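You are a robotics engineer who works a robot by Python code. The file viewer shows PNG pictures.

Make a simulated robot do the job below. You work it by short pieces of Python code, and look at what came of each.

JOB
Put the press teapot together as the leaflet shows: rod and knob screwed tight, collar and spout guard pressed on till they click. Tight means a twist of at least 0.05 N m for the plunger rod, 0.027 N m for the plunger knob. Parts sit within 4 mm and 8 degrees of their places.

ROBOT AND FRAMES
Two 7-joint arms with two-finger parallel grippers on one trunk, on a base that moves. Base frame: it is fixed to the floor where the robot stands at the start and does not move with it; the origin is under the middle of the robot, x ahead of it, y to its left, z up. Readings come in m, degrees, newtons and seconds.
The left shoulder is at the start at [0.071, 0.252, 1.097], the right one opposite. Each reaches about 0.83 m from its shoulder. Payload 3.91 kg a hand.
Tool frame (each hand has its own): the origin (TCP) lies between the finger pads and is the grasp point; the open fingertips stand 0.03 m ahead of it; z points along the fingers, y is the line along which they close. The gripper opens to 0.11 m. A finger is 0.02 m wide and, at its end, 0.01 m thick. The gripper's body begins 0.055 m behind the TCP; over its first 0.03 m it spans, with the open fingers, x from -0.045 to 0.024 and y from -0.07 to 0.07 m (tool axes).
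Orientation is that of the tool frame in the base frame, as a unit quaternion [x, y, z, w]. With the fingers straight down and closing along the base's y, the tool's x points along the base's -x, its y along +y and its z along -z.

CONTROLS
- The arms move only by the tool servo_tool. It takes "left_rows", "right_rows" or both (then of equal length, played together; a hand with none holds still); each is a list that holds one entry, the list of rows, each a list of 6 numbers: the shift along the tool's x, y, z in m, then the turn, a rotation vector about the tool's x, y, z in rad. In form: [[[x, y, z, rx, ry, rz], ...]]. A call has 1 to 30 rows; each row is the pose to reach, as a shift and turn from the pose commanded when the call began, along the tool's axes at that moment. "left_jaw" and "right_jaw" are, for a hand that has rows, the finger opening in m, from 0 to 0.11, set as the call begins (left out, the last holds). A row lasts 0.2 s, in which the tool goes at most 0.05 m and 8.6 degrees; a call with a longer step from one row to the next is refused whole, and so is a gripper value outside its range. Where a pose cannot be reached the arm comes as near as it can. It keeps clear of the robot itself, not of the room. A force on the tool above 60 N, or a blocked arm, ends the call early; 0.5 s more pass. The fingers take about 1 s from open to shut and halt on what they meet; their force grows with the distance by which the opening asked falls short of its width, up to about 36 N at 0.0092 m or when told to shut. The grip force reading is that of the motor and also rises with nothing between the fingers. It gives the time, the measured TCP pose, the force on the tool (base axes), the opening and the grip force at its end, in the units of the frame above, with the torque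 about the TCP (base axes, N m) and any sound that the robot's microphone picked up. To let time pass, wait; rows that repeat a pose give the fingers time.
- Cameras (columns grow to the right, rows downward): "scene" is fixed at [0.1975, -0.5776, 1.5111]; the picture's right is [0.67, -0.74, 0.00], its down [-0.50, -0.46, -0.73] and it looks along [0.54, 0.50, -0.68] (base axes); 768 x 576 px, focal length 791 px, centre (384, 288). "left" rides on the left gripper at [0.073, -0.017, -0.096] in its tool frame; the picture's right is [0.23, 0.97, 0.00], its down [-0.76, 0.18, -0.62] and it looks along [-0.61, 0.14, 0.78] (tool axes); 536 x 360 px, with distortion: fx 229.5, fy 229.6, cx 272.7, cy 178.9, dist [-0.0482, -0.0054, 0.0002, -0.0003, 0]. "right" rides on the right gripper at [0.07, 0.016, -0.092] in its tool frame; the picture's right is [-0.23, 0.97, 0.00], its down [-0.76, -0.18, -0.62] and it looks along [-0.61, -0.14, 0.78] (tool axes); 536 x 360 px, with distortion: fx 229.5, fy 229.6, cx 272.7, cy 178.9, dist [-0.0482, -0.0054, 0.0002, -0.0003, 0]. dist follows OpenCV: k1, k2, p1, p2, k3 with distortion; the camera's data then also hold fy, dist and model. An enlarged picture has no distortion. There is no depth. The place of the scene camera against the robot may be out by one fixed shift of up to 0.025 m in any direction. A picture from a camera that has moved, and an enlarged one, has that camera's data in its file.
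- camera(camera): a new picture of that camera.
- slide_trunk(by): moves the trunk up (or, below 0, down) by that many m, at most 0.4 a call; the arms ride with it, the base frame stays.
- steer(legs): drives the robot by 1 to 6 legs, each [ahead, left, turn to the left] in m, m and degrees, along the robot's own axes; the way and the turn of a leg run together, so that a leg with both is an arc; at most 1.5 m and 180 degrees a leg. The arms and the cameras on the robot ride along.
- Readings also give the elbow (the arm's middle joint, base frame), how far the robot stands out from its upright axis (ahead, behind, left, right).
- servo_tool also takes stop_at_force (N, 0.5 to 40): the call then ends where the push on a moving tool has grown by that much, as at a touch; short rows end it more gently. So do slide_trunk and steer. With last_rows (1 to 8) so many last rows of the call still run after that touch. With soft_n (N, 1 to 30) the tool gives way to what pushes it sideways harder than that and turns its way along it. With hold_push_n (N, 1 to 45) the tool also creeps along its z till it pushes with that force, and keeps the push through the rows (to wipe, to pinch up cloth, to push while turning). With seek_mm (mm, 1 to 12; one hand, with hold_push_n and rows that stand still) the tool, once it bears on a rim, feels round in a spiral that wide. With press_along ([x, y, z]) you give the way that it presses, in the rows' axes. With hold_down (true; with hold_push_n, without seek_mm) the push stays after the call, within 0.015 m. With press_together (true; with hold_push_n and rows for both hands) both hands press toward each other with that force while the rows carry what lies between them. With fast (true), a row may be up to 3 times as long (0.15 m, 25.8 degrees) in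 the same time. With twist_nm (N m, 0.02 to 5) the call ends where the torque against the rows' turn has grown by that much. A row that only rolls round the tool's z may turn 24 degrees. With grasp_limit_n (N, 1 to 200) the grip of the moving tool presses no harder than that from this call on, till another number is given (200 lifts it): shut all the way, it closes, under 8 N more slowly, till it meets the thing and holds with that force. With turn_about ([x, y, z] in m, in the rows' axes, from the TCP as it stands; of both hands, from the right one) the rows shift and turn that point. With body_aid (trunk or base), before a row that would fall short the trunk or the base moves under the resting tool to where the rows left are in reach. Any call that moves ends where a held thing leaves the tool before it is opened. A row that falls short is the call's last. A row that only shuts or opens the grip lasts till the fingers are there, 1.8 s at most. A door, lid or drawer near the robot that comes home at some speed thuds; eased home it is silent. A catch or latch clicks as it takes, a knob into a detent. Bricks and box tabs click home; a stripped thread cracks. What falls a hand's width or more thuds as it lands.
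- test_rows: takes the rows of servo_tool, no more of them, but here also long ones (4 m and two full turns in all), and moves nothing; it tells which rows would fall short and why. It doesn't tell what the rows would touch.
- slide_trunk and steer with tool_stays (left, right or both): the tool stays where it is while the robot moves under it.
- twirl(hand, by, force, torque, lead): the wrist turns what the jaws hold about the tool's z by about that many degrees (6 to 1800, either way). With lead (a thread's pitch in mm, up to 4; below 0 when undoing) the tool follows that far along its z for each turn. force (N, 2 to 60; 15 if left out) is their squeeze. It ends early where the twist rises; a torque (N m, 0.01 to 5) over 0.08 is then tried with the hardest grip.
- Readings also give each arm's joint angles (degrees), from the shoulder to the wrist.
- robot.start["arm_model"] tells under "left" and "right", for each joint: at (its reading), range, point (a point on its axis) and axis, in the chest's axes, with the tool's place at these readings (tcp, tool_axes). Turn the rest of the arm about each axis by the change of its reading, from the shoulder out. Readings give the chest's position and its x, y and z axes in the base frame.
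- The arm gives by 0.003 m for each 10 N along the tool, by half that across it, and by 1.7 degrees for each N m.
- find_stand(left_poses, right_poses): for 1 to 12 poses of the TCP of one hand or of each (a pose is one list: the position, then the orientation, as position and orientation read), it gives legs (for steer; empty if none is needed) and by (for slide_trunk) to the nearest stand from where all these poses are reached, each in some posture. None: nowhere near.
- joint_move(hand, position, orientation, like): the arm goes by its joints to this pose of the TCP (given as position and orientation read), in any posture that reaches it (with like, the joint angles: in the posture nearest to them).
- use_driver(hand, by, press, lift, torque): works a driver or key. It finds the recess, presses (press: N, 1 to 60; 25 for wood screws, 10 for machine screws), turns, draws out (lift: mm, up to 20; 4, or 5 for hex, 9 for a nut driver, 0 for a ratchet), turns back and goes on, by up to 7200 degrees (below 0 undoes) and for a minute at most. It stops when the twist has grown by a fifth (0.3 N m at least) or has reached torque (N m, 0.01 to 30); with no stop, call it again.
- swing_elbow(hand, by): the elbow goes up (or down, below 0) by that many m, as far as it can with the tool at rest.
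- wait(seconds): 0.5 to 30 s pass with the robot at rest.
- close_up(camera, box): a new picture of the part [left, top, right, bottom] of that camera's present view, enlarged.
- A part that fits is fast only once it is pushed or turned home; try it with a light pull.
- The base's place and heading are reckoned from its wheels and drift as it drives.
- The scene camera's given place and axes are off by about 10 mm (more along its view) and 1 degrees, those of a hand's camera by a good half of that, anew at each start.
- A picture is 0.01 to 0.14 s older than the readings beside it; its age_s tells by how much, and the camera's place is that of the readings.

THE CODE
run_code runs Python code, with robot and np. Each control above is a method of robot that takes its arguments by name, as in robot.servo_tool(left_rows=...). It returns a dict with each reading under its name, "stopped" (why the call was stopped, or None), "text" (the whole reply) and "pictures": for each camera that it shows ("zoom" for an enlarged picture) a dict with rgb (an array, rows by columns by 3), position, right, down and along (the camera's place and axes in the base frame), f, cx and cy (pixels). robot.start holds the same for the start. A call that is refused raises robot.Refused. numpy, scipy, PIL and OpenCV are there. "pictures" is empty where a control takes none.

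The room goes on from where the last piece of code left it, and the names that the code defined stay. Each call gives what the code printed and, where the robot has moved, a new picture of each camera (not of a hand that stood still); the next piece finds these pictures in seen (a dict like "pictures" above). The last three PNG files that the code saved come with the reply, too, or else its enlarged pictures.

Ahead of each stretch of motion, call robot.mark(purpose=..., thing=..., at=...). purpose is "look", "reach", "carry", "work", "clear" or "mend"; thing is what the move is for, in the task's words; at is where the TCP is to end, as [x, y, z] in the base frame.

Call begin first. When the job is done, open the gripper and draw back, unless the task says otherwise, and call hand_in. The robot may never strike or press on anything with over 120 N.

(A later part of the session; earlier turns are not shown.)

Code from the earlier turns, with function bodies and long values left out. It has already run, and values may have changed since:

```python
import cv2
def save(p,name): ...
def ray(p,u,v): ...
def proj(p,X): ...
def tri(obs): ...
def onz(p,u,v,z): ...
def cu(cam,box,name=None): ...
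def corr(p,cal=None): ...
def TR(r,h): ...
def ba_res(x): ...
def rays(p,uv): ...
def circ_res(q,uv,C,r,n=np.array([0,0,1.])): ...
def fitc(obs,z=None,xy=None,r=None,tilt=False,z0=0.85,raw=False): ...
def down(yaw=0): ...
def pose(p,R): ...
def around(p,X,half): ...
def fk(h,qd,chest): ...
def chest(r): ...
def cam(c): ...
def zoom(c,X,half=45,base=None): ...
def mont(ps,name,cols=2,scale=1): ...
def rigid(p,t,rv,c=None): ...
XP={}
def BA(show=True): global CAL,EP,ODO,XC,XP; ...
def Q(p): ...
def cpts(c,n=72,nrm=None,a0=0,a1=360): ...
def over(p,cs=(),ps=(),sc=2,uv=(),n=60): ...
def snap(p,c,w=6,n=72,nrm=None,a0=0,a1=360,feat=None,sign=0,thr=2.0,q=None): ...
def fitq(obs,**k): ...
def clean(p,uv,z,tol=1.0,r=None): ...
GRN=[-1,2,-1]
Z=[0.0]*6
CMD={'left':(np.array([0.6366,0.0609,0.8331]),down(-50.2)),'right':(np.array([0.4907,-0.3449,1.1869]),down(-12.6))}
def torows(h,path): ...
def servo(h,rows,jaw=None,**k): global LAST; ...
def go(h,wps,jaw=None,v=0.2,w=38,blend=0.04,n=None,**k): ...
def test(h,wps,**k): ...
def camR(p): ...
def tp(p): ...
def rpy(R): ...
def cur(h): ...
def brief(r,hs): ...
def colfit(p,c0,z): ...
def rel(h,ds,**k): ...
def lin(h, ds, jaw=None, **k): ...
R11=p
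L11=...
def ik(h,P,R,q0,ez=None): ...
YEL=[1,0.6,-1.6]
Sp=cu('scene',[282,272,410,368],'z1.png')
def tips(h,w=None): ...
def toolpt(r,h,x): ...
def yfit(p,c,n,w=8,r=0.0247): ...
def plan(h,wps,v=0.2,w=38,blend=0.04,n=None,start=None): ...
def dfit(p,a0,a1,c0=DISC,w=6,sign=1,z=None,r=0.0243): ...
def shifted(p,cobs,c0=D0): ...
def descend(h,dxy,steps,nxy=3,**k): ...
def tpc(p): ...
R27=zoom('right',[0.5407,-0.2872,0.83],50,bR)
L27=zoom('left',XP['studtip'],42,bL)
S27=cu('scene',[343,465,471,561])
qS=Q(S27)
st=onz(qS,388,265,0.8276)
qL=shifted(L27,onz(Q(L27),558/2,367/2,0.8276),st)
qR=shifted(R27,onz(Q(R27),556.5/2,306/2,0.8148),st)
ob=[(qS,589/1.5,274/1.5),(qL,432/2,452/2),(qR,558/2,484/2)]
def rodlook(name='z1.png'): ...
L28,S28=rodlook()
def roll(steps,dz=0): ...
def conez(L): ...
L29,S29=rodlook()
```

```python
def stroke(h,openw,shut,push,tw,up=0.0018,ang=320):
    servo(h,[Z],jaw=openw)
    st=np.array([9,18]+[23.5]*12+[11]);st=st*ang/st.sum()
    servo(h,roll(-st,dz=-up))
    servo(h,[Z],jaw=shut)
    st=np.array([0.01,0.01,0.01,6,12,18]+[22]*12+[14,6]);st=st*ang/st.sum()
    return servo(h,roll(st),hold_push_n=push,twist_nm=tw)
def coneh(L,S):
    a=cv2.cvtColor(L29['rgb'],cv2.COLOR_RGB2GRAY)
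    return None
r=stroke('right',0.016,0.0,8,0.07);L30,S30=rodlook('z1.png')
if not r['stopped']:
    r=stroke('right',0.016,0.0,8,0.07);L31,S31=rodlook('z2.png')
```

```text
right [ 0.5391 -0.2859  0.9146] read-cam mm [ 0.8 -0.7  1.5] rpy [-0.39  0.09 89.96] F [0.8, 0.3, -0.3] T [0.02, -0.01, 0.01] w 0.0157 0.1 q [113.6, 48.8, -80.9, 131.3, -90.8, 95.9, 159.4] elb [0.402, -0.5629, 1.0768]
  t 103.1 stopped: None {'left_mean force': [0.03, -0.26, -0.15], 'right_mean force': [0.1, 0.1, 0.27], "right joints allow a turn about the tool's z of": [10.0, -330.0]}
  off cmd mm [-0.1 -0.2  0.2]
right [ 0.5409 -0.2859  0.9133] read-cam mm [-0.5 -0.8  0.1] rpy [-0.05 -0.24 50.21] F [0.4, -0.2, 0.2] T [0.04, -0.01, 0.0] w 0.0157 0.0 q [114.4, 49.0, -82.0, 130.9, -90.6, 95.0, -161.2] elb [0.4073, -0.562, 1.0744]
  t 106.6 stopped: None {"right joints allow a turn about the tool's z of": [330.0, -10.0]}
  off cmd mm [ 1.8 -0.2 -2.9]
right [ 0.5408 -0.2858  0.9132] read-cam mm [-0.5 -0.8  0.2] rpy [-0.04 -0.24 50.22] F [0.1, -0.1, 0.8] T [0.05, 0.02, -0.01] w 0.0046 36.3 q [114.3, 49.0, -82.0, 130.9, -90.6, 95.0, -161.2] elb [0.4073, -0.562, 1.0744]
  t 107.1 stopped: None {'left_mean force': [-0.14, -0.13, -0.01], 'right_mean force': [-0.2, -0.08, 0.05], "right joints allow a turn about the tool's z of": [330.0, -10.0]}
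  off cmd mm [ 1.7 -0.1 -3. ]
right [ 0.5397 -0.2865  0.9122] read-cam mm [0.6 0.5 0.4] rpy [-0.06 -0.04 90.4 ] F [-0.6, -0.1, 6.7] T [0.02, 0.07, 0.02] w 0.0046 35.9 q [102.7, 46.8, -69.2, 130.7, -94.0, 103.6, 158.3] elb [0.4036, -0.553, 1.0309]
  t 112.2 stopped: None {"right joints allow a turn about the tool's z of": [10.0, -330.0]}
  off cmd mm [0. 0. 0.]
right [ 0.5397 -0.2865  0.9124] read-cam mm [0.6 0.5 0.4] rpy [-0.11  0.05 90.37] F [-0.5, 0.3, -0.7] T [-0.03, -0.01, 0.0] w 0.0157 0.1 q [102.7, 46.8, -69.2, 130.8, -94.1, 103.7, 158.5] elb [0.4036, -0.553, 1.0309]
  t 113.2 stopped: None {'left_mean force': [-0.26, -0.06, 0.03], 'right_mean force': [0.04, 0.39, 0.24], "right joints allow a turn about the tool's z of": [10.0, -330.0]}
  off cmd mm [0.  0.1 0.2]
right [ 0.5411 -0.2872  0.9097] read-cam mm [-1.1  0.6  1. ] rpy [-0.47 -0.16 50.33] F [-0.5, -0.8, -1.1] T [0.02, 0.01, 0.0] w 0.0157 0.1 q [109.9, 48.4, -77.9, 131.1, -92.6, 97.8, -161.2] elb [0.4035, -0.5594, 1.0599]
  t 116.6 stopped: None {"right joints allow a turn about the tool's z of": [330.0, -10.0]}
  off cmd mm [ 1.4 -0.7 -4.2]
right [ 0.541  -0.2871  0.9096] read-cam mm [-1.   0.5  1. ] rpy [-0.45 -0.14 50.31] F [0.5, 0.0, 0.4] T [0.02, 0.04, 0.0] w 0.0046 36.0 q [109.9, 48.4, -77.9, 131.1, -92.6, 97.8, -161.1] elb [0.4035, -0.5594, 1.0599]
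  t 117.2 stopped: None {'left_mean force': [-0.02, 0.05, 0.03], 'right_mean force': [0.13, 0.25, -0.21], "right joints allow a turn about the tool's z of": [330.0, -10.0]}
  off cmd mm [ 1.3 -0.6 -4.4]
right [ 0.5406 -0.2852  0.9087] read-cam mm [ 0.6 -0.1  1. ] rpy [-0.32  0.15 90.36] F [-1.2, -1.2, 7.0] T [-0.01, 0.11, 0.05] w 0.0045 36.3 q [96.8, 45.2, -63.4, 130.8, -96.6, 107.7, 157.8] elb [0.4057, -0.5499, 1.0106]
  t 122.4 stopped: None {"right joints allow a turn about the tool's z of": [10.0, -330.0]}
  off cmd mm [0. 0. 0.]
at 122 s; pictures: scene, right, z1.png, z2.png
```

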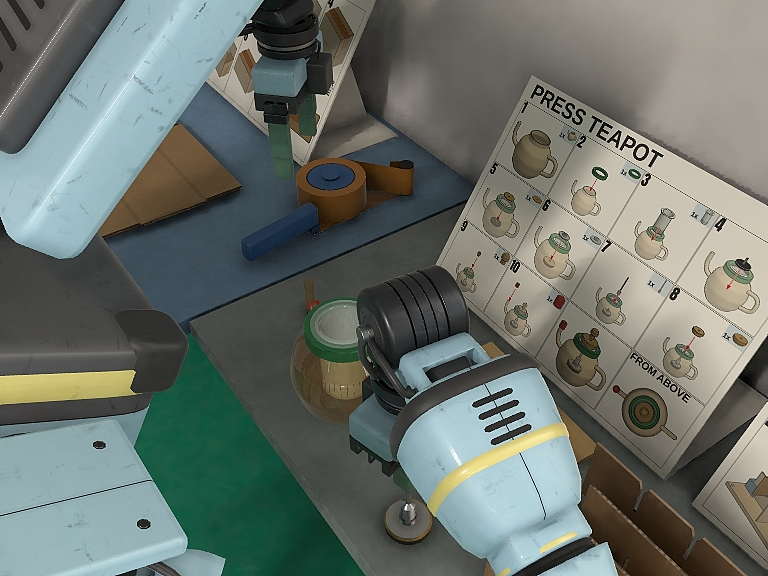

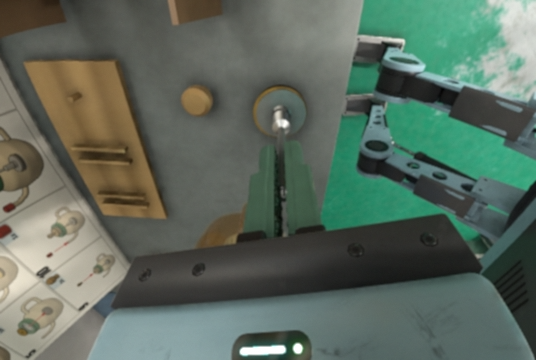

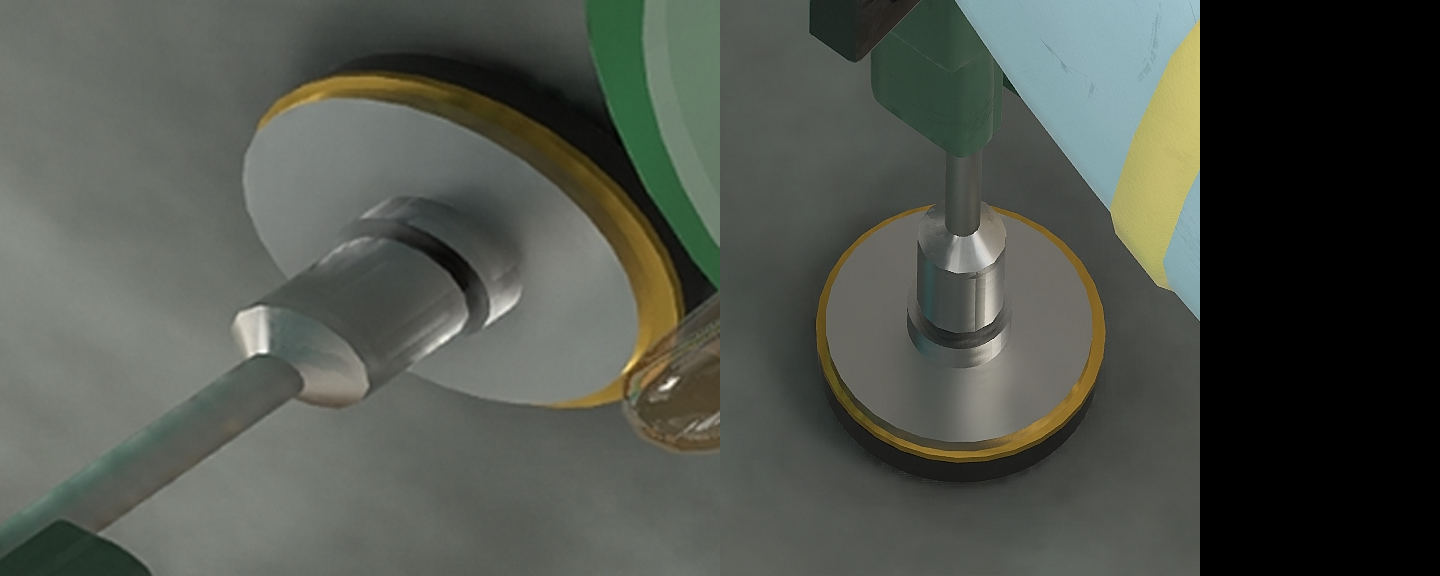

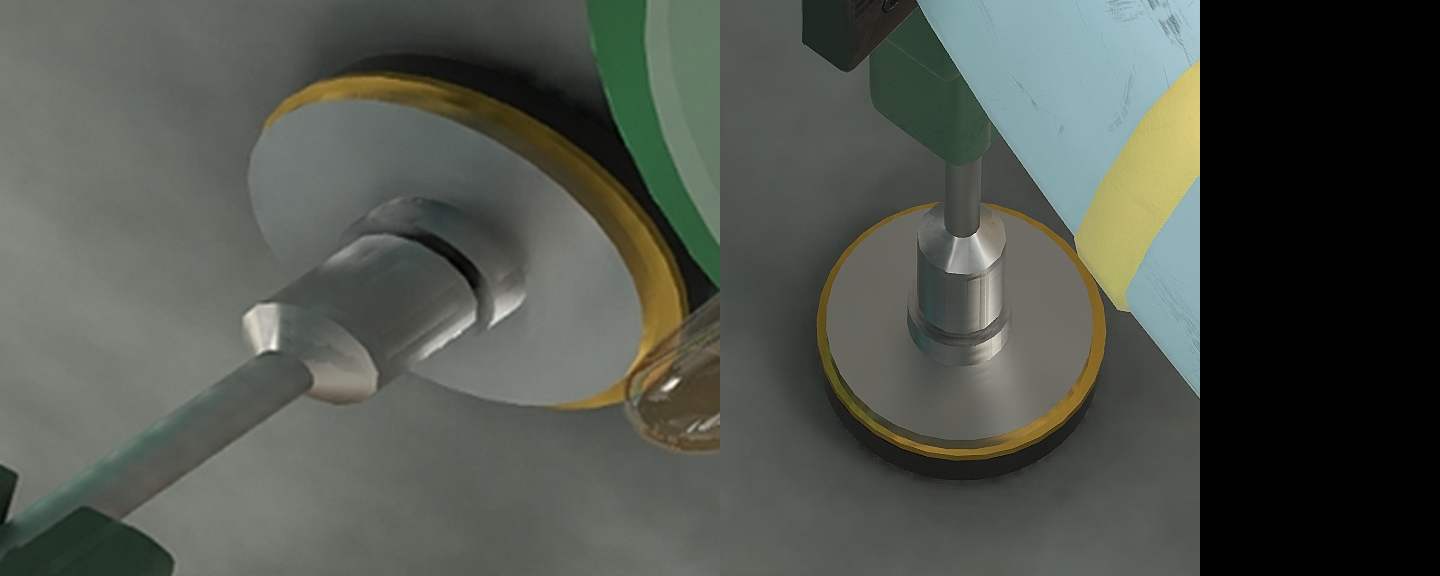

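```python
def gap(L,S,uvL,uvS):
    cS,e=fitq([(S,snap(S,[0.5415,-0.287,0.809,0.023],w=6,feat=YEL,sign=1,thr=5))],z=0.809)
    cL,e2=fitq([(L,snap(L,[0.541,-0.287,0.8058,0.0247],w=6,feat=YEL,sign=-1,thr=8,a0=-20,a1=170,n=40))],z=0.8052,r=0.0247)
    cY,e3=fitq([(S,snap(S,[0.5415,-0.287,0.8052,0.0247],w=6,feat=YEL,sign=-1,thr=5))],z=0.8052)
    X,e4=tri([(Q(S),uvS[0]-720+150,uvS[1]),(shifted(L,cL,cY),uvL[0]/2.4+140,uvL[1]/2.4+50)])
    print(cS,cY,X,e4,'gap mm',round((X[2]-0.018-0.8148)*1000,1))
gap(L28,S28,(278,358),(958,233));gap(L29,S29,(286.5,353.5),(957,237));gap(L30,S30,(300.5,357),(961.5,237));gap(L31,S31,(310,353),(961.5,238))
R31=zoom('right',[0.5415,-0.287,0.82],45);mont([R31],'z1.png',1,2)
```

```text
[ 0.5414 -0.2871  0.809   0.0231] [ 0.5422 -0.2868  0.8052  0.0251] [ 0.541  -0.2873  0.8372] [0.0, 0.0] gap mm 4.4
[ 0.5413 -0.2869  0.809   0.023 ] [ 0.5421 -0.2866  0.8052  0.0251] [ 0.5409 -0.2872  0.8361] [0.0, 0.0] gap mm 3.3
[ 0.5418 -0.2872  0.809   0.0231] [ 0.5427 -0.2869  0.8052  0.025 ] [ 0.5418 -0.2875  0.8354] [0.1, 0.1] gap mm 2.6
[ 0.542  -0.2871  0.809   0.0232] [ 0.5428 -0.2867  0.8052  0.025 ] [ 0.5421 -0.2872  0.8344] [0.0, 0.0] gap mm 1.6
at 122 s; pictures: z1.png
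```

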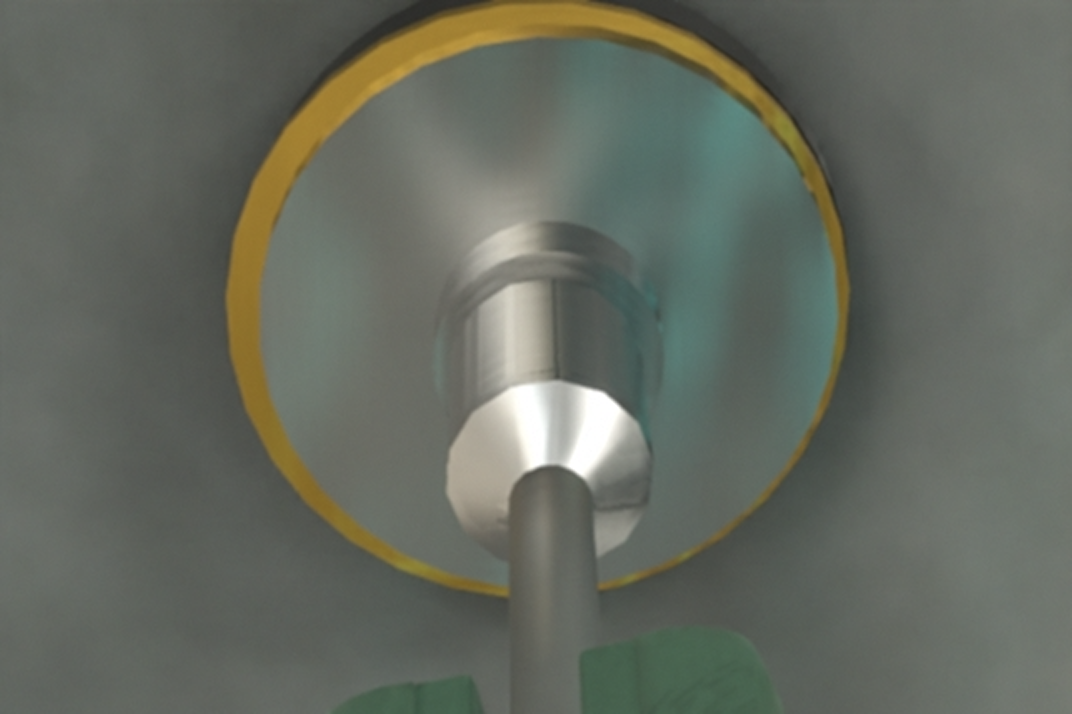

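```python
r=stroke('right',0.016,0.0,9,0.07,up=0.005);L32,S32=rodlook('z1.png')
```

```text
right [ 0.5407 -0.2851  0.9089] read-cam mm [ 0.6 -0.1  1. ] rpy [-0.34  0.11 90.31] F [0.1, 0.1, -0.2] T [0.01, -0.04, -0.01] w 0.0156 0.1 q [96.8, 45.2, -63.3, 130.9, -96.6, 107.7, 158.0] elb [0.4057, -0.5499, 1.0106]
  t 123.4 stopped: None {'left_mean force': [0.13, 0.29, 0.33], 'right_mean force': [0.13, -0.04, 0.3], "right joints allow a turn about the tool's z of": [10.0, -330.0]}
  off cmd mm [0.1 0.1 0.1]
right [ 0.5404 -0.2861  0.9101] read-cam mm [-0.6 -1.3  1.1] rpy [-0.37 -0.11 50.21] F [0.2, 0.3, -0.1] T [0.05, 0.01, -0.03] w 0.0156 0.1 q [108.4, 48.2, -75.8, 131.1, -92.7, 99.1, -161.1] elb [0.4016, -0.5608, 1.0553]
  t 126.8 stopped: None {"right joints allow a turn about the tool's z of": [330.0, -10.0]}
  off cmd mm [-0.2 -0.9 -3.6]
right [ 0.5403 -0.2861  0.9101] read-cam mm [-0.6 -1.3  1.1] rpy [-0.37 -0.15 50.18] F [0.9, 0.3, 1.0] T [0.0, -0.01, -0.03] w 0.0047 36.1 q [108.3, 48.2, -75.8, 131.2, -92.8, 99.1, -161.1] elb [0.4016, -0.5608, 1.0553]
  t 127.4 stopped: None {'left_mean force': [-0.41, -0.25, 0.06], 'right_mean force': [0.31, -0.2, -0.1], "right joints allow a turn about the tool's z of": [330.0, -10.0]}
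  off cmd mm [-0.3 -0.9 -3.6]
right [ 0.5402 -0.2871  0.9096] read-cam mm [1.9 0.4 0.3] rpy [ 0.03  0.29 90.45] F [-1.3, -1.1, 7.8] T [-0.03, 0.15, 0.02] w 0.0047 35.8 q [95.4, 44.5, -61.4, 130.7, -96.7, 109.5, 157.6] elb [0.4036, -0.5446, 1.0004]
  t 132.5 stopped: None {"right joints allow a turn about the tool's z of": [10.0, -330.0]}
  off cmd mm [0. 0. 0.]
at 132 s; pictures: scene, z1.png
```

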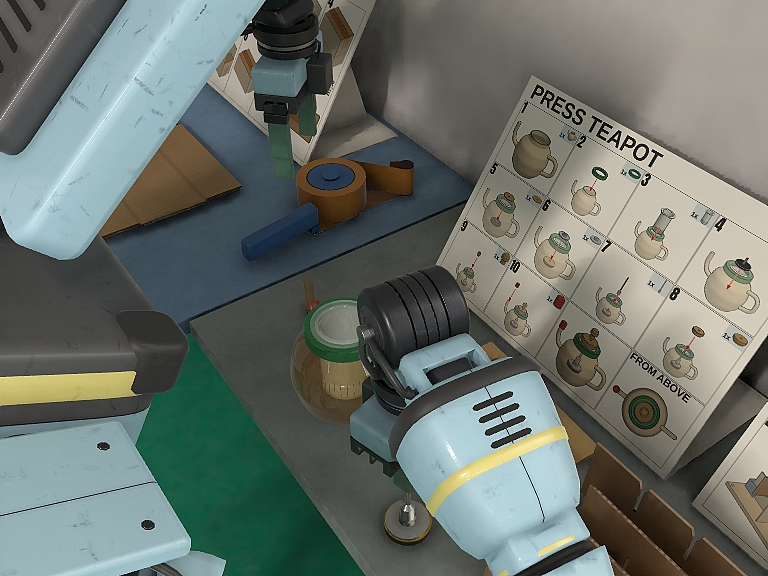

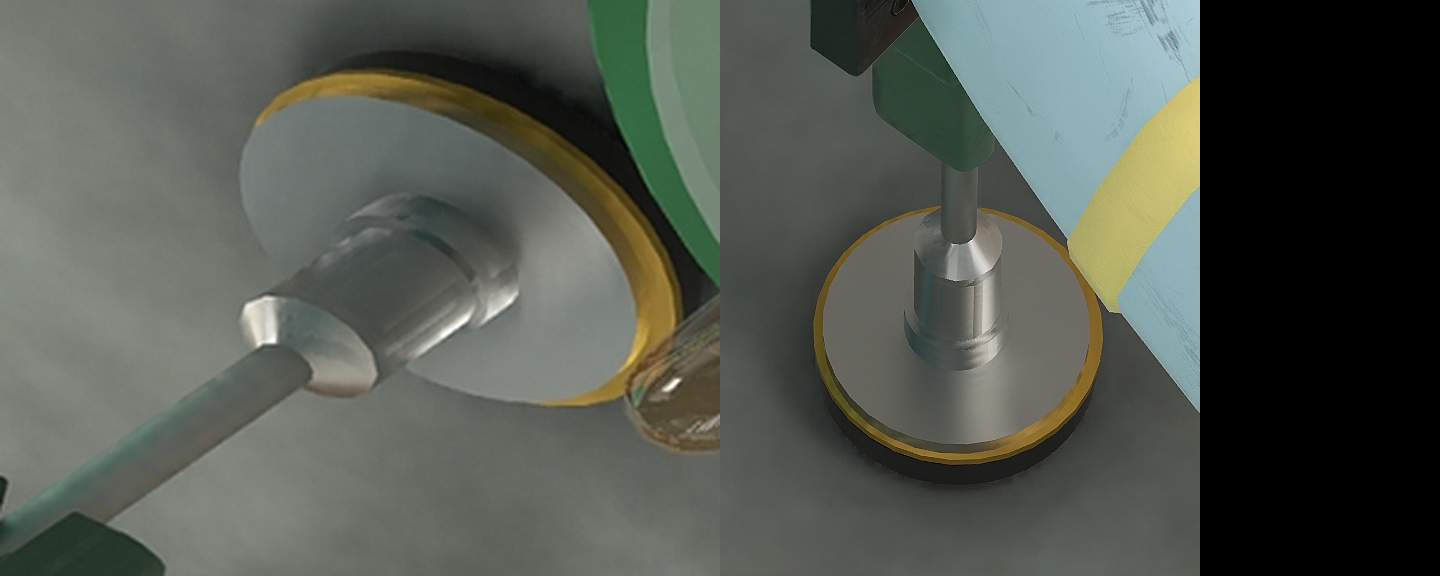

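```python
gap(L32,S32,(308.5,346),(958,244))
def regrip(h,openw,shut,up=0.004,ang=320):
    servo(h,[Z],jaw=openw)
    n=int(np.ceil((ang-38)/23.5));st=np.array([9,18]+[23.5]*n+[11]);st=st*ang/st.sum()
    servo(h,roll(-st,dz=-up))
    return servo(h,[Z],jaw=shut)
regrip('right',0.016,0.0)
r=servo('right',roll([0.01,0.01,4,8]+[12]*25+[8]),hold_push_n=12,twist_nm=0.07)
L33,S33=rodlook('z1.png')
```

```text
[ 0.5413 -0.2871  0.809   0.023 ] [ 0.5421 -0.2868  0.8052  0.0251] [ 0.5412 -0.2872  0.8337] [0.1, 0.1] gap mm 0.9
right [ 0.5398 -0.287   0.9094] read-cam mm [2.2 0.2 0.7] rpy [-0.1   0.26 90.42] F [0.9, 0.8, 0.2] T [0.01, 0.0, -0.02] w 0.0157 0.1 q [95.4, 44.6, -61.3, 130.9, -96.8, 109.4, 157.7] elb [0.4026, -0.5496, 1.0012]
  t 133.5 stopped: None {'left_mean force': [-0.08, 0.11, 0.1], 'right_mean force': [0.02, -0.16, 0.1], "right joints allow a turn about the tool's z of": [10.0, -330.0]}
  off cmd mm [-0.5  0.1 -0.2]
right [ 0.5403 -0.2866  0.9107] read-cam mm [ 1.3  0.1 -0.4] rpy [-0.32 -0.08 50.37] F [0.4, -0.1, -0.3] T [0.03, -0.02, 0.01] w 0.0157 0.0 q [110.2, 48.5, -78.0, 131.1, -92.3, 97.7, -161.3] elb [0.4014, -0.5623, 1.061]
  t 137.0 stopped: None {"right joints allow a turn about the tool's z of": [330.0, -10.0]}
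  off cmd mm [ 0.1  0.5 -3. ]
right [ 0.5403 -0.2866  0.9107] read-cam mm [ 1.3  0.1 -0.4] rpy [-0.27 -0.09 50.39] F [-0.1, 0.2, 0.6] T [0.0, 0.01, 0.0] w 0.0049 35.6 q [110.2, 48.5, -78.0, 131.0, -92.2, 97.7, -161.3] elb [0.4014, -0.5623, 1.061]
  t 137.5 stopped: None {'left_mean force': [0.23, 0.35, 0.0], 'right_mean force': [0.4, -0.16, 0.0], "right joints allow a turn about the tool's z of": [330.0, -10.0]}
  off cmd mm [ 0.1  0.5 -3. ]
right [ 0.5387 -0.2867  0.9083] read-cam mm [2.4 0.8 1.7] rpy [   0.45    0.25 -143.26] F [0.8, -0.3, 1.0] T [-0.05, -0.04, 0.0] w 0.0048 36.2 q [102.4, 47.0, -69.5, 131.1, -94.9, 103.3, 32.0] elb [0.4037, -0.5574, 1.027]
  t 142.2 stopped: stopped in row 20 (right hand): the torque grew by the amount asked; the commanded pose is now the measured one {"right joints allow a turn about the tool's z of": [140.0, -200.0], 'stopped in row 20 (right hand)': 'the torque grew by the amount asked; the commanded pose is now the measured one'}
  off cmd mm [0. 0. 0.]
at 142 s; pictures: scene, right, z1.png
```

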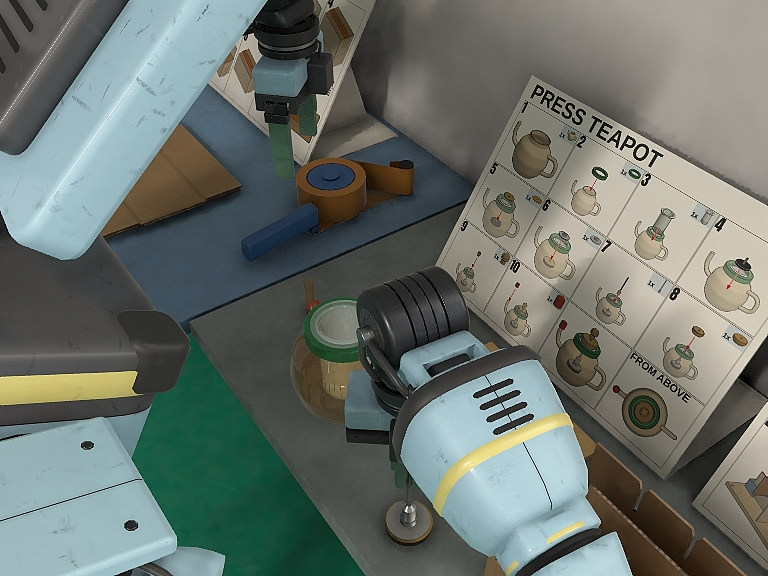

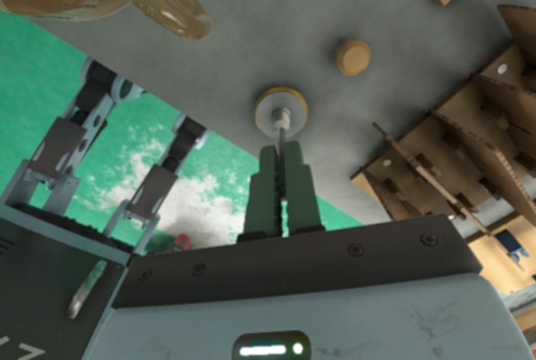

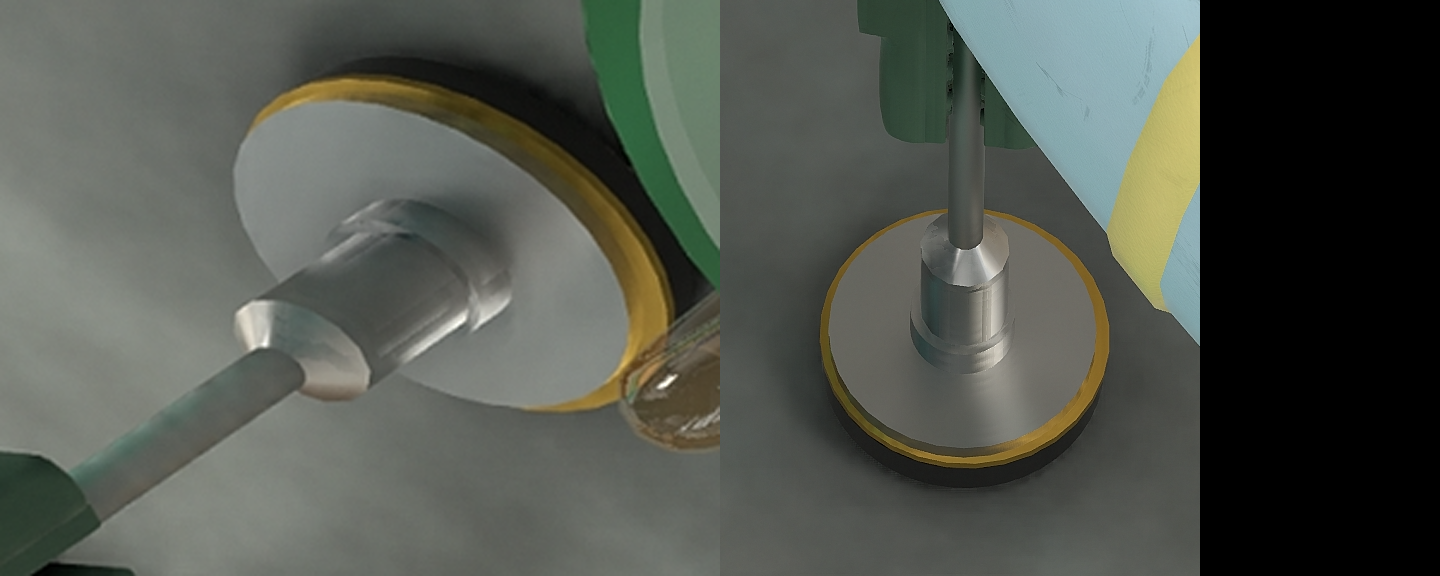

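```python
r=servo('right',roll([0.01]*5+[2]*14),hold_push_n=12,twist_nm=0.08)
L34,S34=rodlook('z1.png')
```

```text
right [ 0.5401 -0.2865  0.9094] read-cam mm [1.1 0.4 0.6] rpy [   0.35    0.36 -144.52] F [0.4, -1.1, 1.1] T [-0.02, -0.06, 0.0] w 0.0048 35.8 q [102.2, 47.0, -69.2, 131.1, -94.9, 103.4, 33.1] elb [0.4037, -0.5574, 1.027]
  t 144.1 stopped: stopped in row 8 (right hand): the torque grew by the amount asked; the commanded pose is now the measured one {"right joints allow a turn about the tool's z of": [140.0, -200.0], 'stopped in row 8 (right hand)': 'the torque grew by the amount asked; the commanded pose is now the measured one'}
  off cmd mm [0. 0. 0.]
at 144 s; pictures: scene, z1.png
```

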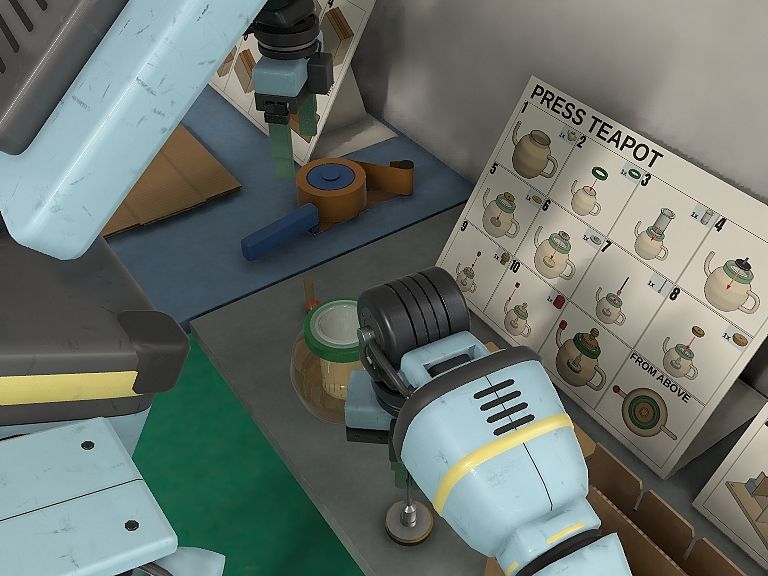

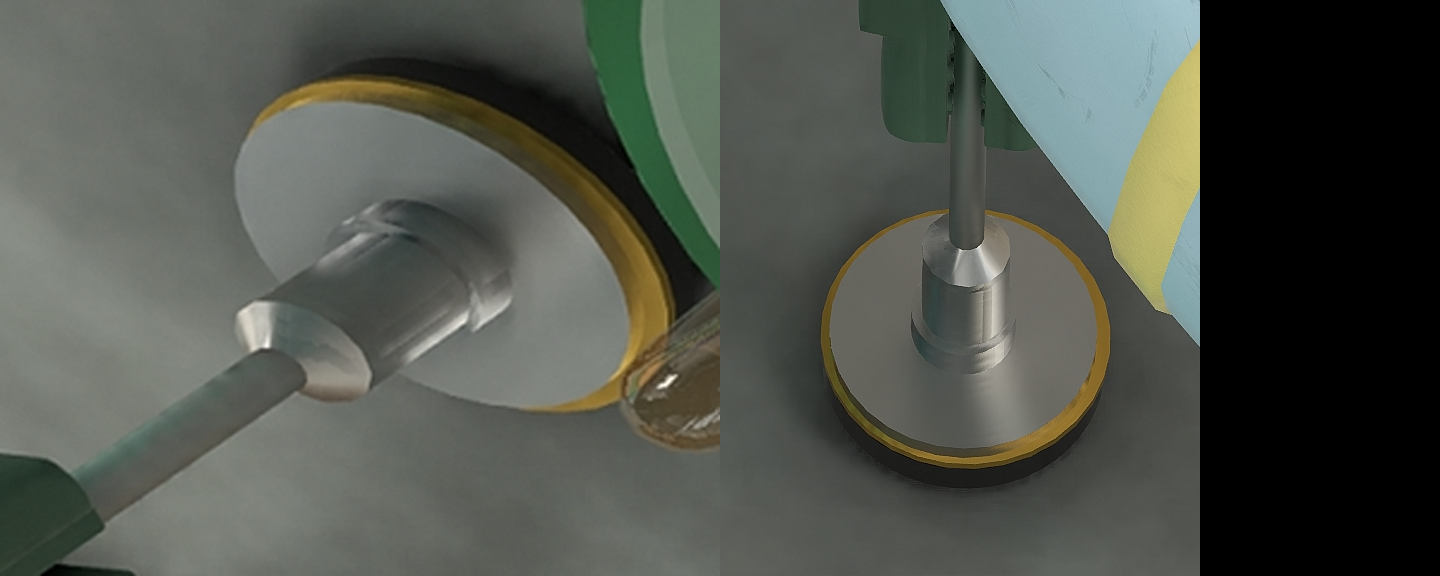

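```python
uvS=snap(Sp,[0.628,-0.119,0.923,0.0368],w=10,feat=GRN,sign=1,a0=-40,a1=130,n=40)
uvR=snap(R11,[0.628,-0.119,0.923,0.0368],w=8,feat=GRN,sign=1,a0=-35,a1=125,n=40)
uvL=snap(L11['pot'],[0.628,-0.119,0.923,0.0368],w=8,feat=GRN,sign=1,a0=-185,a1=-50,n=40)
BK,e=fitq([(Sp,uvS),(R11,uvR),(L11['pot'],uvL)],z0=0.923);print(BK,e)
print('spout',tri([(Q(Sp),159,55.5),(Q(L11['spout']),314,550-357)]),onz(Q(Sp),159,55.5,XP['spouttip'][2]))
CMD['right']=(np.array([0.5415,-0.2885,0.9095]),down(-144.5))
P=CMD['right'][0]
W=[(P+[0,0,0.015],None,0.06),([0.545,-0.285,1.08],down(-45)),([BK[0],BK[1],1.075],down(10)),([BK[0],BK[1],1.047],None,0.07)]
test('right',W,v=0.16,w=40,blend=0.03)
```

```text
[ 0.6272 -0.1195  0.922   0.0369] 0.17
spout (array([ 0.664 , -0.0254,  0.9049]), [0.7, 0.7]) [ 0.6635 -0.0249  0.9046]
25 every row is in reach
at 144 s; pictures: scene
```

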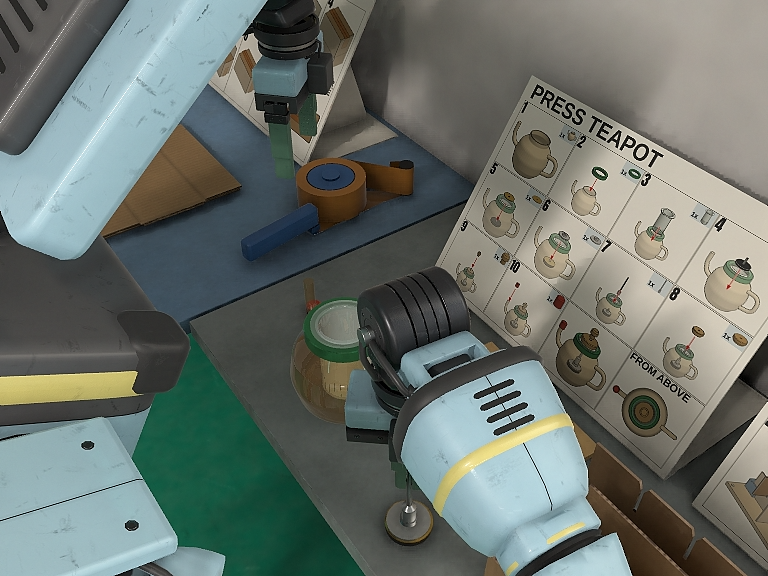

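```python
robot.mark(purpose='carry',thing='plunger (rod with discs)',at=[0.6272,-0.1195,0.938])
r=go('right',W,v=0.16,w=40,blend=0.03)
bR=cam('right');bL=cam('left')
R35=zoom('right',[BK[0],BK[1],0.93],55,bR);R35['ep']='R35'
L35=zoom('left',[BK[0],BK[1],0.93],58,bL);L35['ep']='L35'
S35=cu('scene',[282,272,410,368]);S35['ep']='S'
P,R=cur('right');yc=P+R.apply([0,0,0.1042]);cs=[BK,[*yc,0.025]];print(yc)
mont([over(R35,cs)],'z1.png',1);mont([over(L35,cs)],'z2.png',1);mont([over(S35,cs,sc=1.3)],'z3.png',1)
```

```text
right [ 0.6266 -0.1181  1.045 ] read-cam mm [0.4 0.9 1. ] rpy [-0.23 -0.36 10.06] F [0.2, -0.3, -0.6] T [0.01, 0.0, -0.02] w 0.0049 36.4 q [133.9, 13.6, -81.5, 99.3, -75.2, 99.2, -114.9] elb [0.5235, -0.4002, 1.1789]
  t 149.5 stopped: None {"right joints allow a turn about the tool's z of": [300.0, -60.0]}
  off cmd mm [-0.6  1.4 -2. ]
[ 0.6273 -0.1184  0.9408]
at 150 s; pictures: scene, right, z1.png, z2.png, z3.png
```

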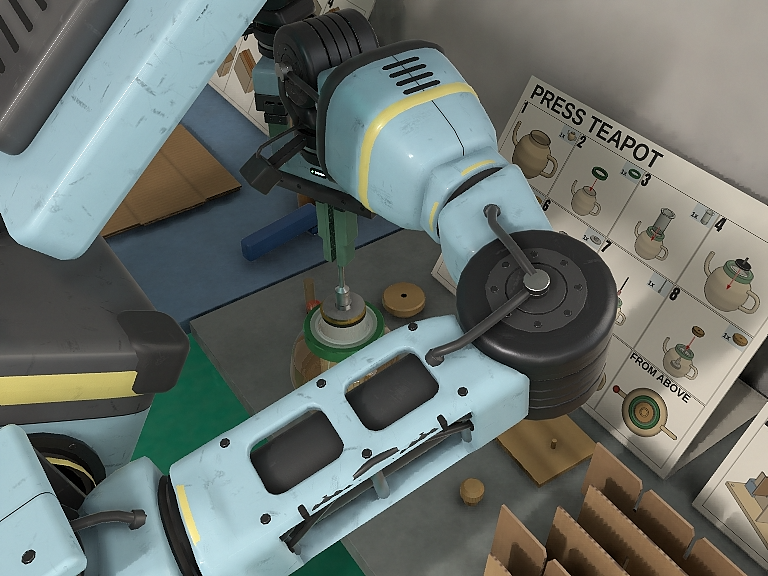

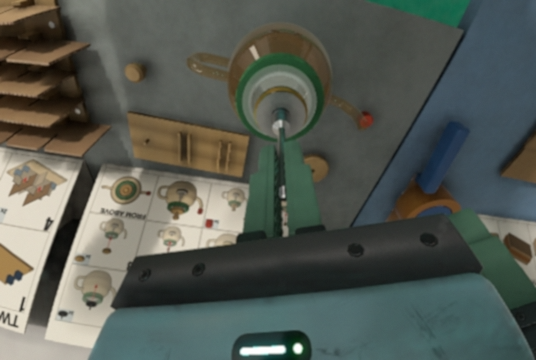

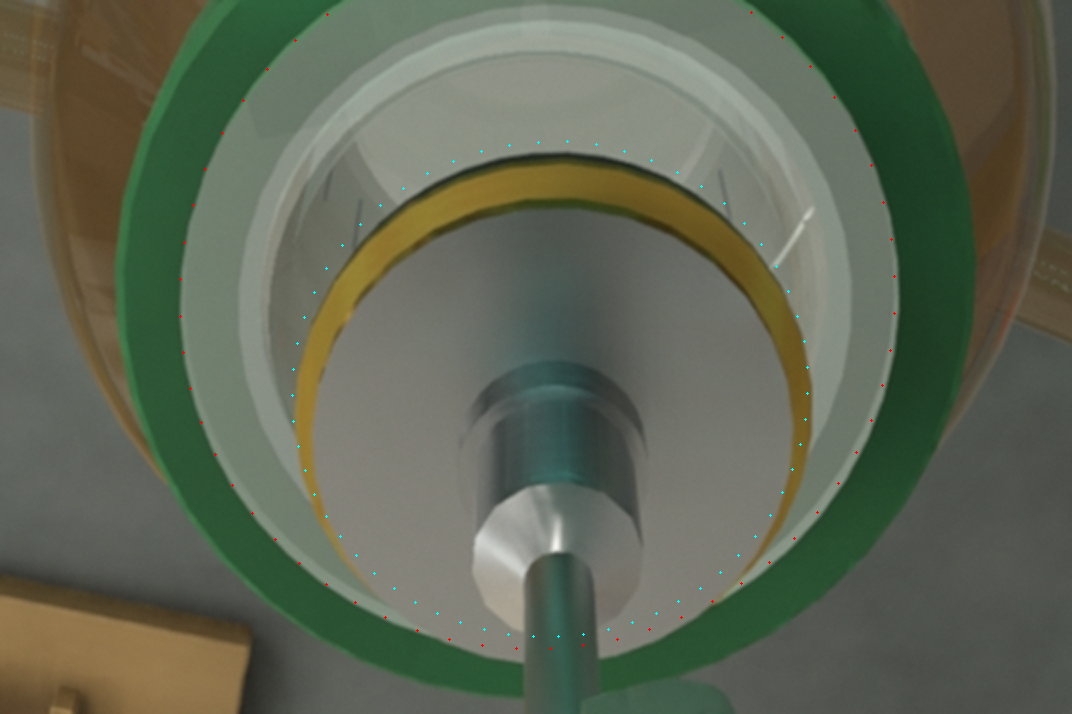

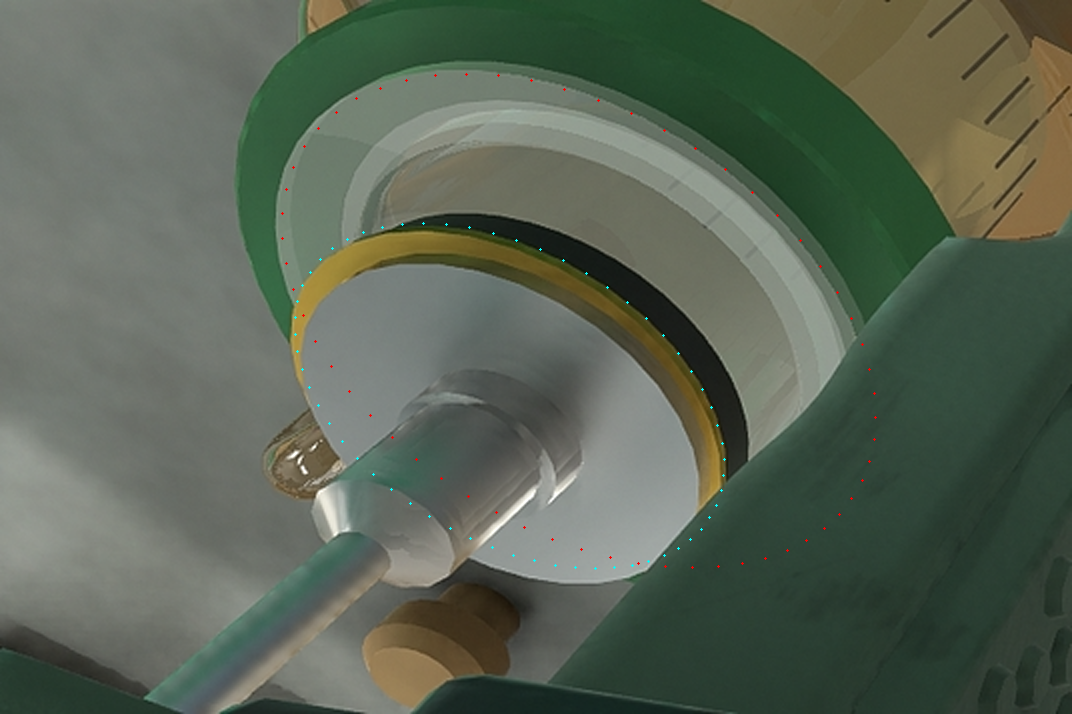

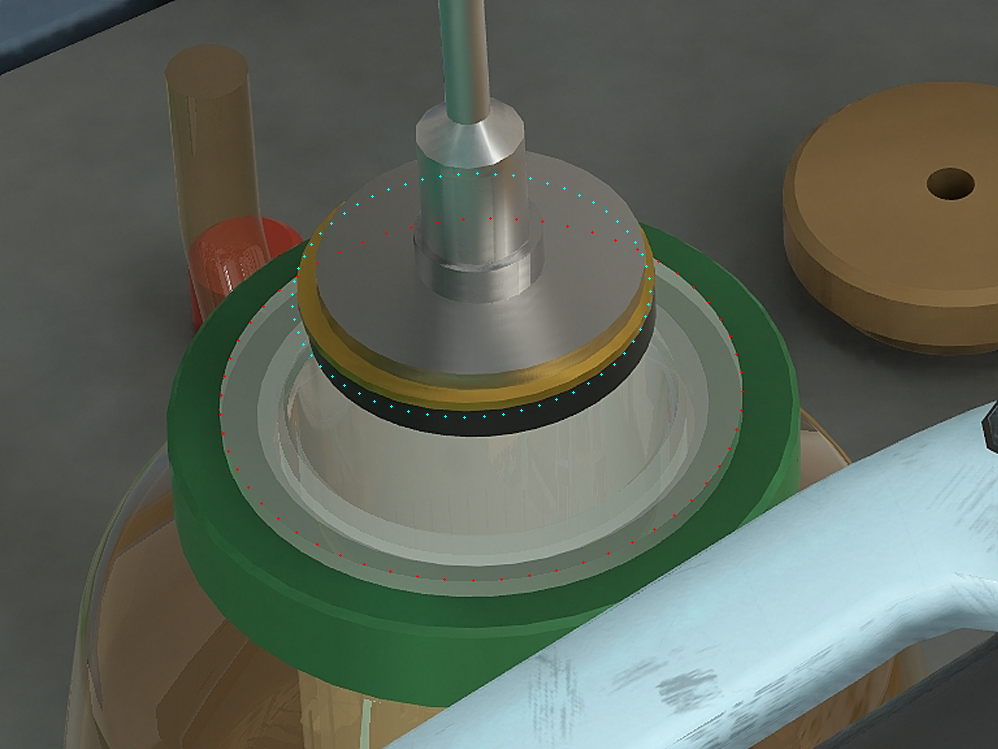

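```python
def bkshift(p,a0,a1,c=None):
    c=BK if c is None else c
    uv=clean(p,snap(p,c,w=8,feat=GRN,sign=1,a0=a0,a1=a1,n=40,thr=5),c[2],r=c[3]);o,e=fitq([(p,uv)],z=c[2],r=c[3]);print(p['cam'],o,e);return shifted(p,o,c)
qR=bkshift(R35,-100,100);qL=bkshift(L35,-190,-150)
qL=shifted(L35,fitq([(L35,np.array([(276,215),(297,310),(330,112),(465,70),(600,97),(760,197),(855,335)])/2)],z=BK[2],r=BK[3])[0],BK)
ob=[(Q(S35),470.5/1.3,132.5/1.3),(qL,383/2,533/2),(qR,557/2,563/2)]
for o in (ob,ob[:2],ob[1:]):
    X,e=tri(o);print(X,e,(BK[:3]-X)*1000)
```

```text
right [ 0.6279 -0.1192  0.922   0.0369] 0.52
left [ 0.6265 -0.1196  0.922   0.0369] 0.07
[ 0.6287 -0.1184  0.9695] [0.2, 0.1, 0.1] [ -1.4748  -1.0894 -47.4946]
[ 0.6288 -0.1184  0.9696] [0.1, 0.1] [ -1.5263  -1.1201 -47.5244]
[ 0.6287 -0.1184  0.9694] [0.0, 0.0] [ -1.4088  -1.0809 -47.4095]
at 150 s; pictures: none, as the robot has not moved
```

```python
st=[2,3,3,2,2,2,2,2.5,3,4]+[5]*15+[4,3,2,1.5,1.5];print(sum(st))
r=descend('right',[-0.0017,-0.0011],st,stop_at_force=3)
R36=zoom('right',[BK[0],BK[1],0.92],110);R36['ep']='R36'
L36=zoom('left',[BK[0],BK[1],0.88],70);L36['ep']='L36'
S36=cu('scene',[270,300,430,430]);S36['ep']='S'
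mont([over(R36,[BK],sc=1),over(L36,[BK],sc=1)],'z1.png');save(S36,'z2.png')
```

```text
112.5
right [ 0.626  -0.1193  0.9387] read-cam mm [-0.8 -0.6  0.3] rpy [-0.23 -0.42 10.14] F [-0.3, 0.0, 0.4] T [0.0, 0.02, -0.03] w 0.0049 35.7 q [124.1, 15.0, -88.5, 104.7, -86.1, 91.5, -112.8] elb [0.5274, -0.41, 1.1205]
  t 155.8 stopped: stopped in row 29 (right hand): the force on the tool changed by as much as was asked; the commanded pose now lies on the row's line, as far along as the tool got {"right joints allow a turn about the tool's z of": [310.0, -60.0], 'stopped in row 29 (right hand)': "the force on the tool changed by as much as was asked; the commanded pose now lies on the row's line, as far along as the tool got"}
  off cmd mm [0. 0. 0.]
at 156 s; pictures: scene, right, z1.png, z2.png
```

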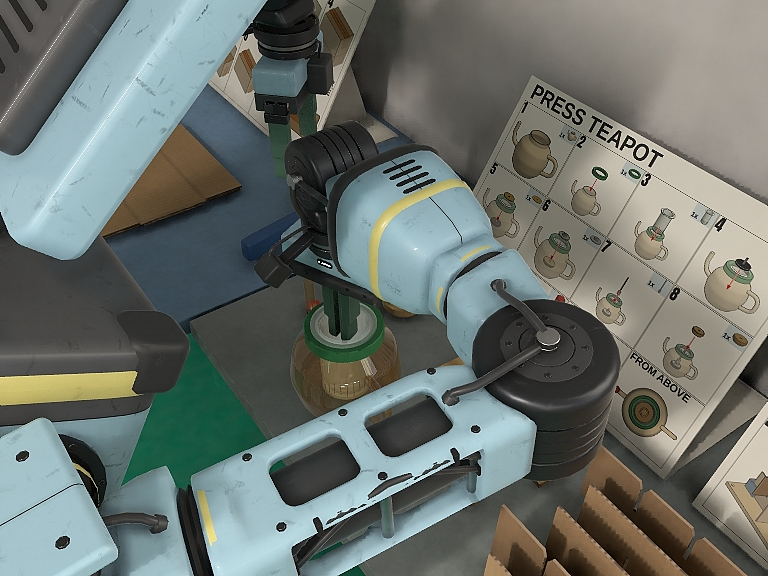

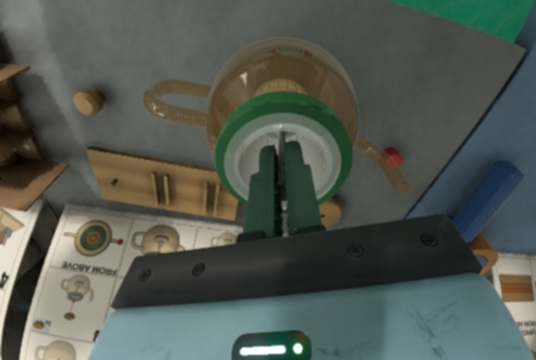

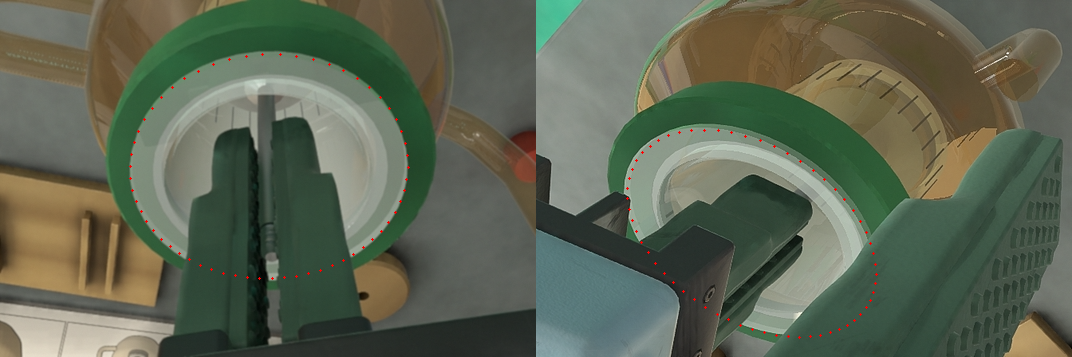

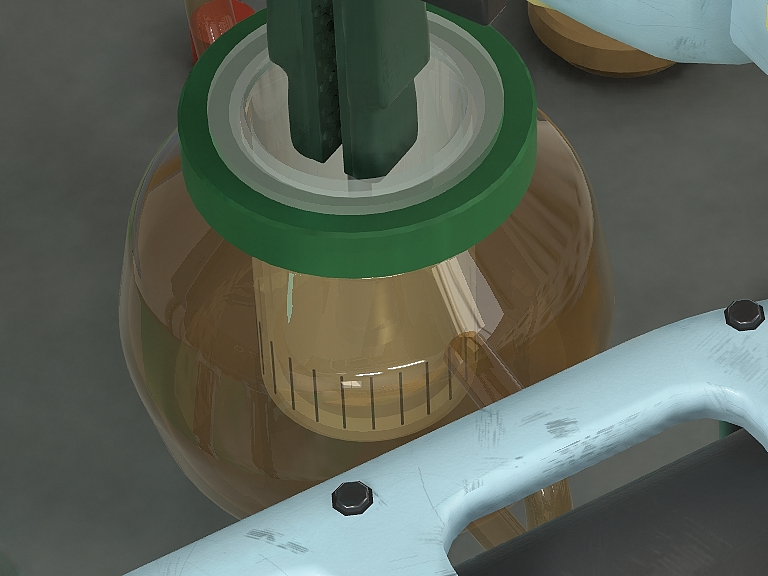

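```python
CMD['right']=(np.array([0.6257,-0.1195,0.9387]),down(10))
robot.mark(purpose='clear',thing='plunger rod',at=[0.6257,-0.1195,1.0])
r=servo('right',[Z],jaw=0.018)
r=lin('right',[[0,0,z/1000] for z in (2,6,12,19,27,36,46,55)])
robot.mark(purpose='reach',thing='plunger knob',at=[0.6106,-0.318,0.865])
r=go('right',[([0.624,-0.14,1.0],None),([0.6106,-0.318,0.98],down(10)),([0.6106,-0.318,0.865],None,0.12)],jaw=0.046,v=0.18,blend=0.035)
robot.mark(purpose='reach',thing='lid',at=[0.7948,-0.0649,0.839])
r=go('left',[([0.7948,-0.0649,0.98],down(-60)),([0.7948,-0.0649,0.862],None,0.12)],v=0.18)
bR=cam('right');bL=cam('left')
R37=zoom('right',XP['knobtop'],60,bR);R37['ep']='R37'
L37=zoom('left',XP['lidhole'],90,bL);L37['ep']='L37'
S37=cu('scene',[282,272,410,368]);S37['ep']='S'
mont([over(R37,[],list(XP.values())+tips('right'))],'z1.png',1);mont([over(L37,[],list(XP.values())+tips('left'))],'z2.png',1);mont([over(S37,[BK],[[BK[0],BK[1],0.948]],sc=1.3)],'z3.png',1)
```

```text
right [ 0.6251 -0.12    0.9382] read-cam mm [0.3 0.6 1.3] rpy [-0.23 -0.42 10.  ] F [0.0, -0.7, 0.2] T [0.03, 0.0, -0.04] w 0.0177 0.0 q [124.1, 15.1, -88.5, 105.0, -86.1, 91.5, -112.7] elb [0.5296, -0.4104, 1.1176]
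  t 156.3 stopped: None {'left_mean force': [-0.53, 0.39, -0.45], 'right_mean force': [0.22, 0.32, -0.01], "right joints allow a turn about the tool's z of": [310.0, -60.0]}
  off cmd mm [-0.6 -0.5 -0.5]
right [ 0.6239 -0.1185  0.9926] read-cam mm [-1.  -1.6  1.5] rpy [-0.21 -0.35  9.99] F [-0.4, 0.5, -1.2] T [-0.01, 0.01, -0.01] w 0.0177 0.0 q [128.6, 14.7, -83.9, 103.3, -80.6, 96.1, -113.2] elb [0.523, -0.4113, 1.1477]
  t 158.3 stopped: None {"right joints allow a turn about the tool's z of": [310.0, -60.0]}
  off cmd mm [-1.8  1.  -1.1]
right [ 0.611  -0.3194  0.8654] read-cam mm [1.2 0.1 0.4] rpy [-0.3  -0.3  10.07] F [-0.1, 0.0, 0.0] T [0.04, 0.04, 0.01] w 0.0457 0.0 q [115.0, 46.9, -90.8, 115.3, -95.6, 87.3, -134.2] elb [0.4127, -0.5554, 1.0713]
  t 161.3 stopped: None {"right joints allow a turn about the tool's z of": [310.0, -30.0]}
  off cmd mm [ 0.4 -1.4  0.4]
left [ 0.7928 -0.0628  0.8606] read-cam mm [ 1.1 -1.4  0.4] rpy [ -0.     0.01 -60.43] F [-0.2, -1.0, -0.6] T [0.01, -0.02, 0.0] w 0.085 0.1 q [119.4, 18.5, -97.0, 76.2, 91.1, -83.0, 9.9] elb [0.6625, 0.2143, 1.0906]
  t 164.2 stopped: None {"left joints allow a turn about the tool's z of": [180.0, -160.0]}
  off cmd mm [-2.   2.1 -1.4]
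at 164 s; pictures: scene, right, left, z1.png, z2.png, z3.png
```

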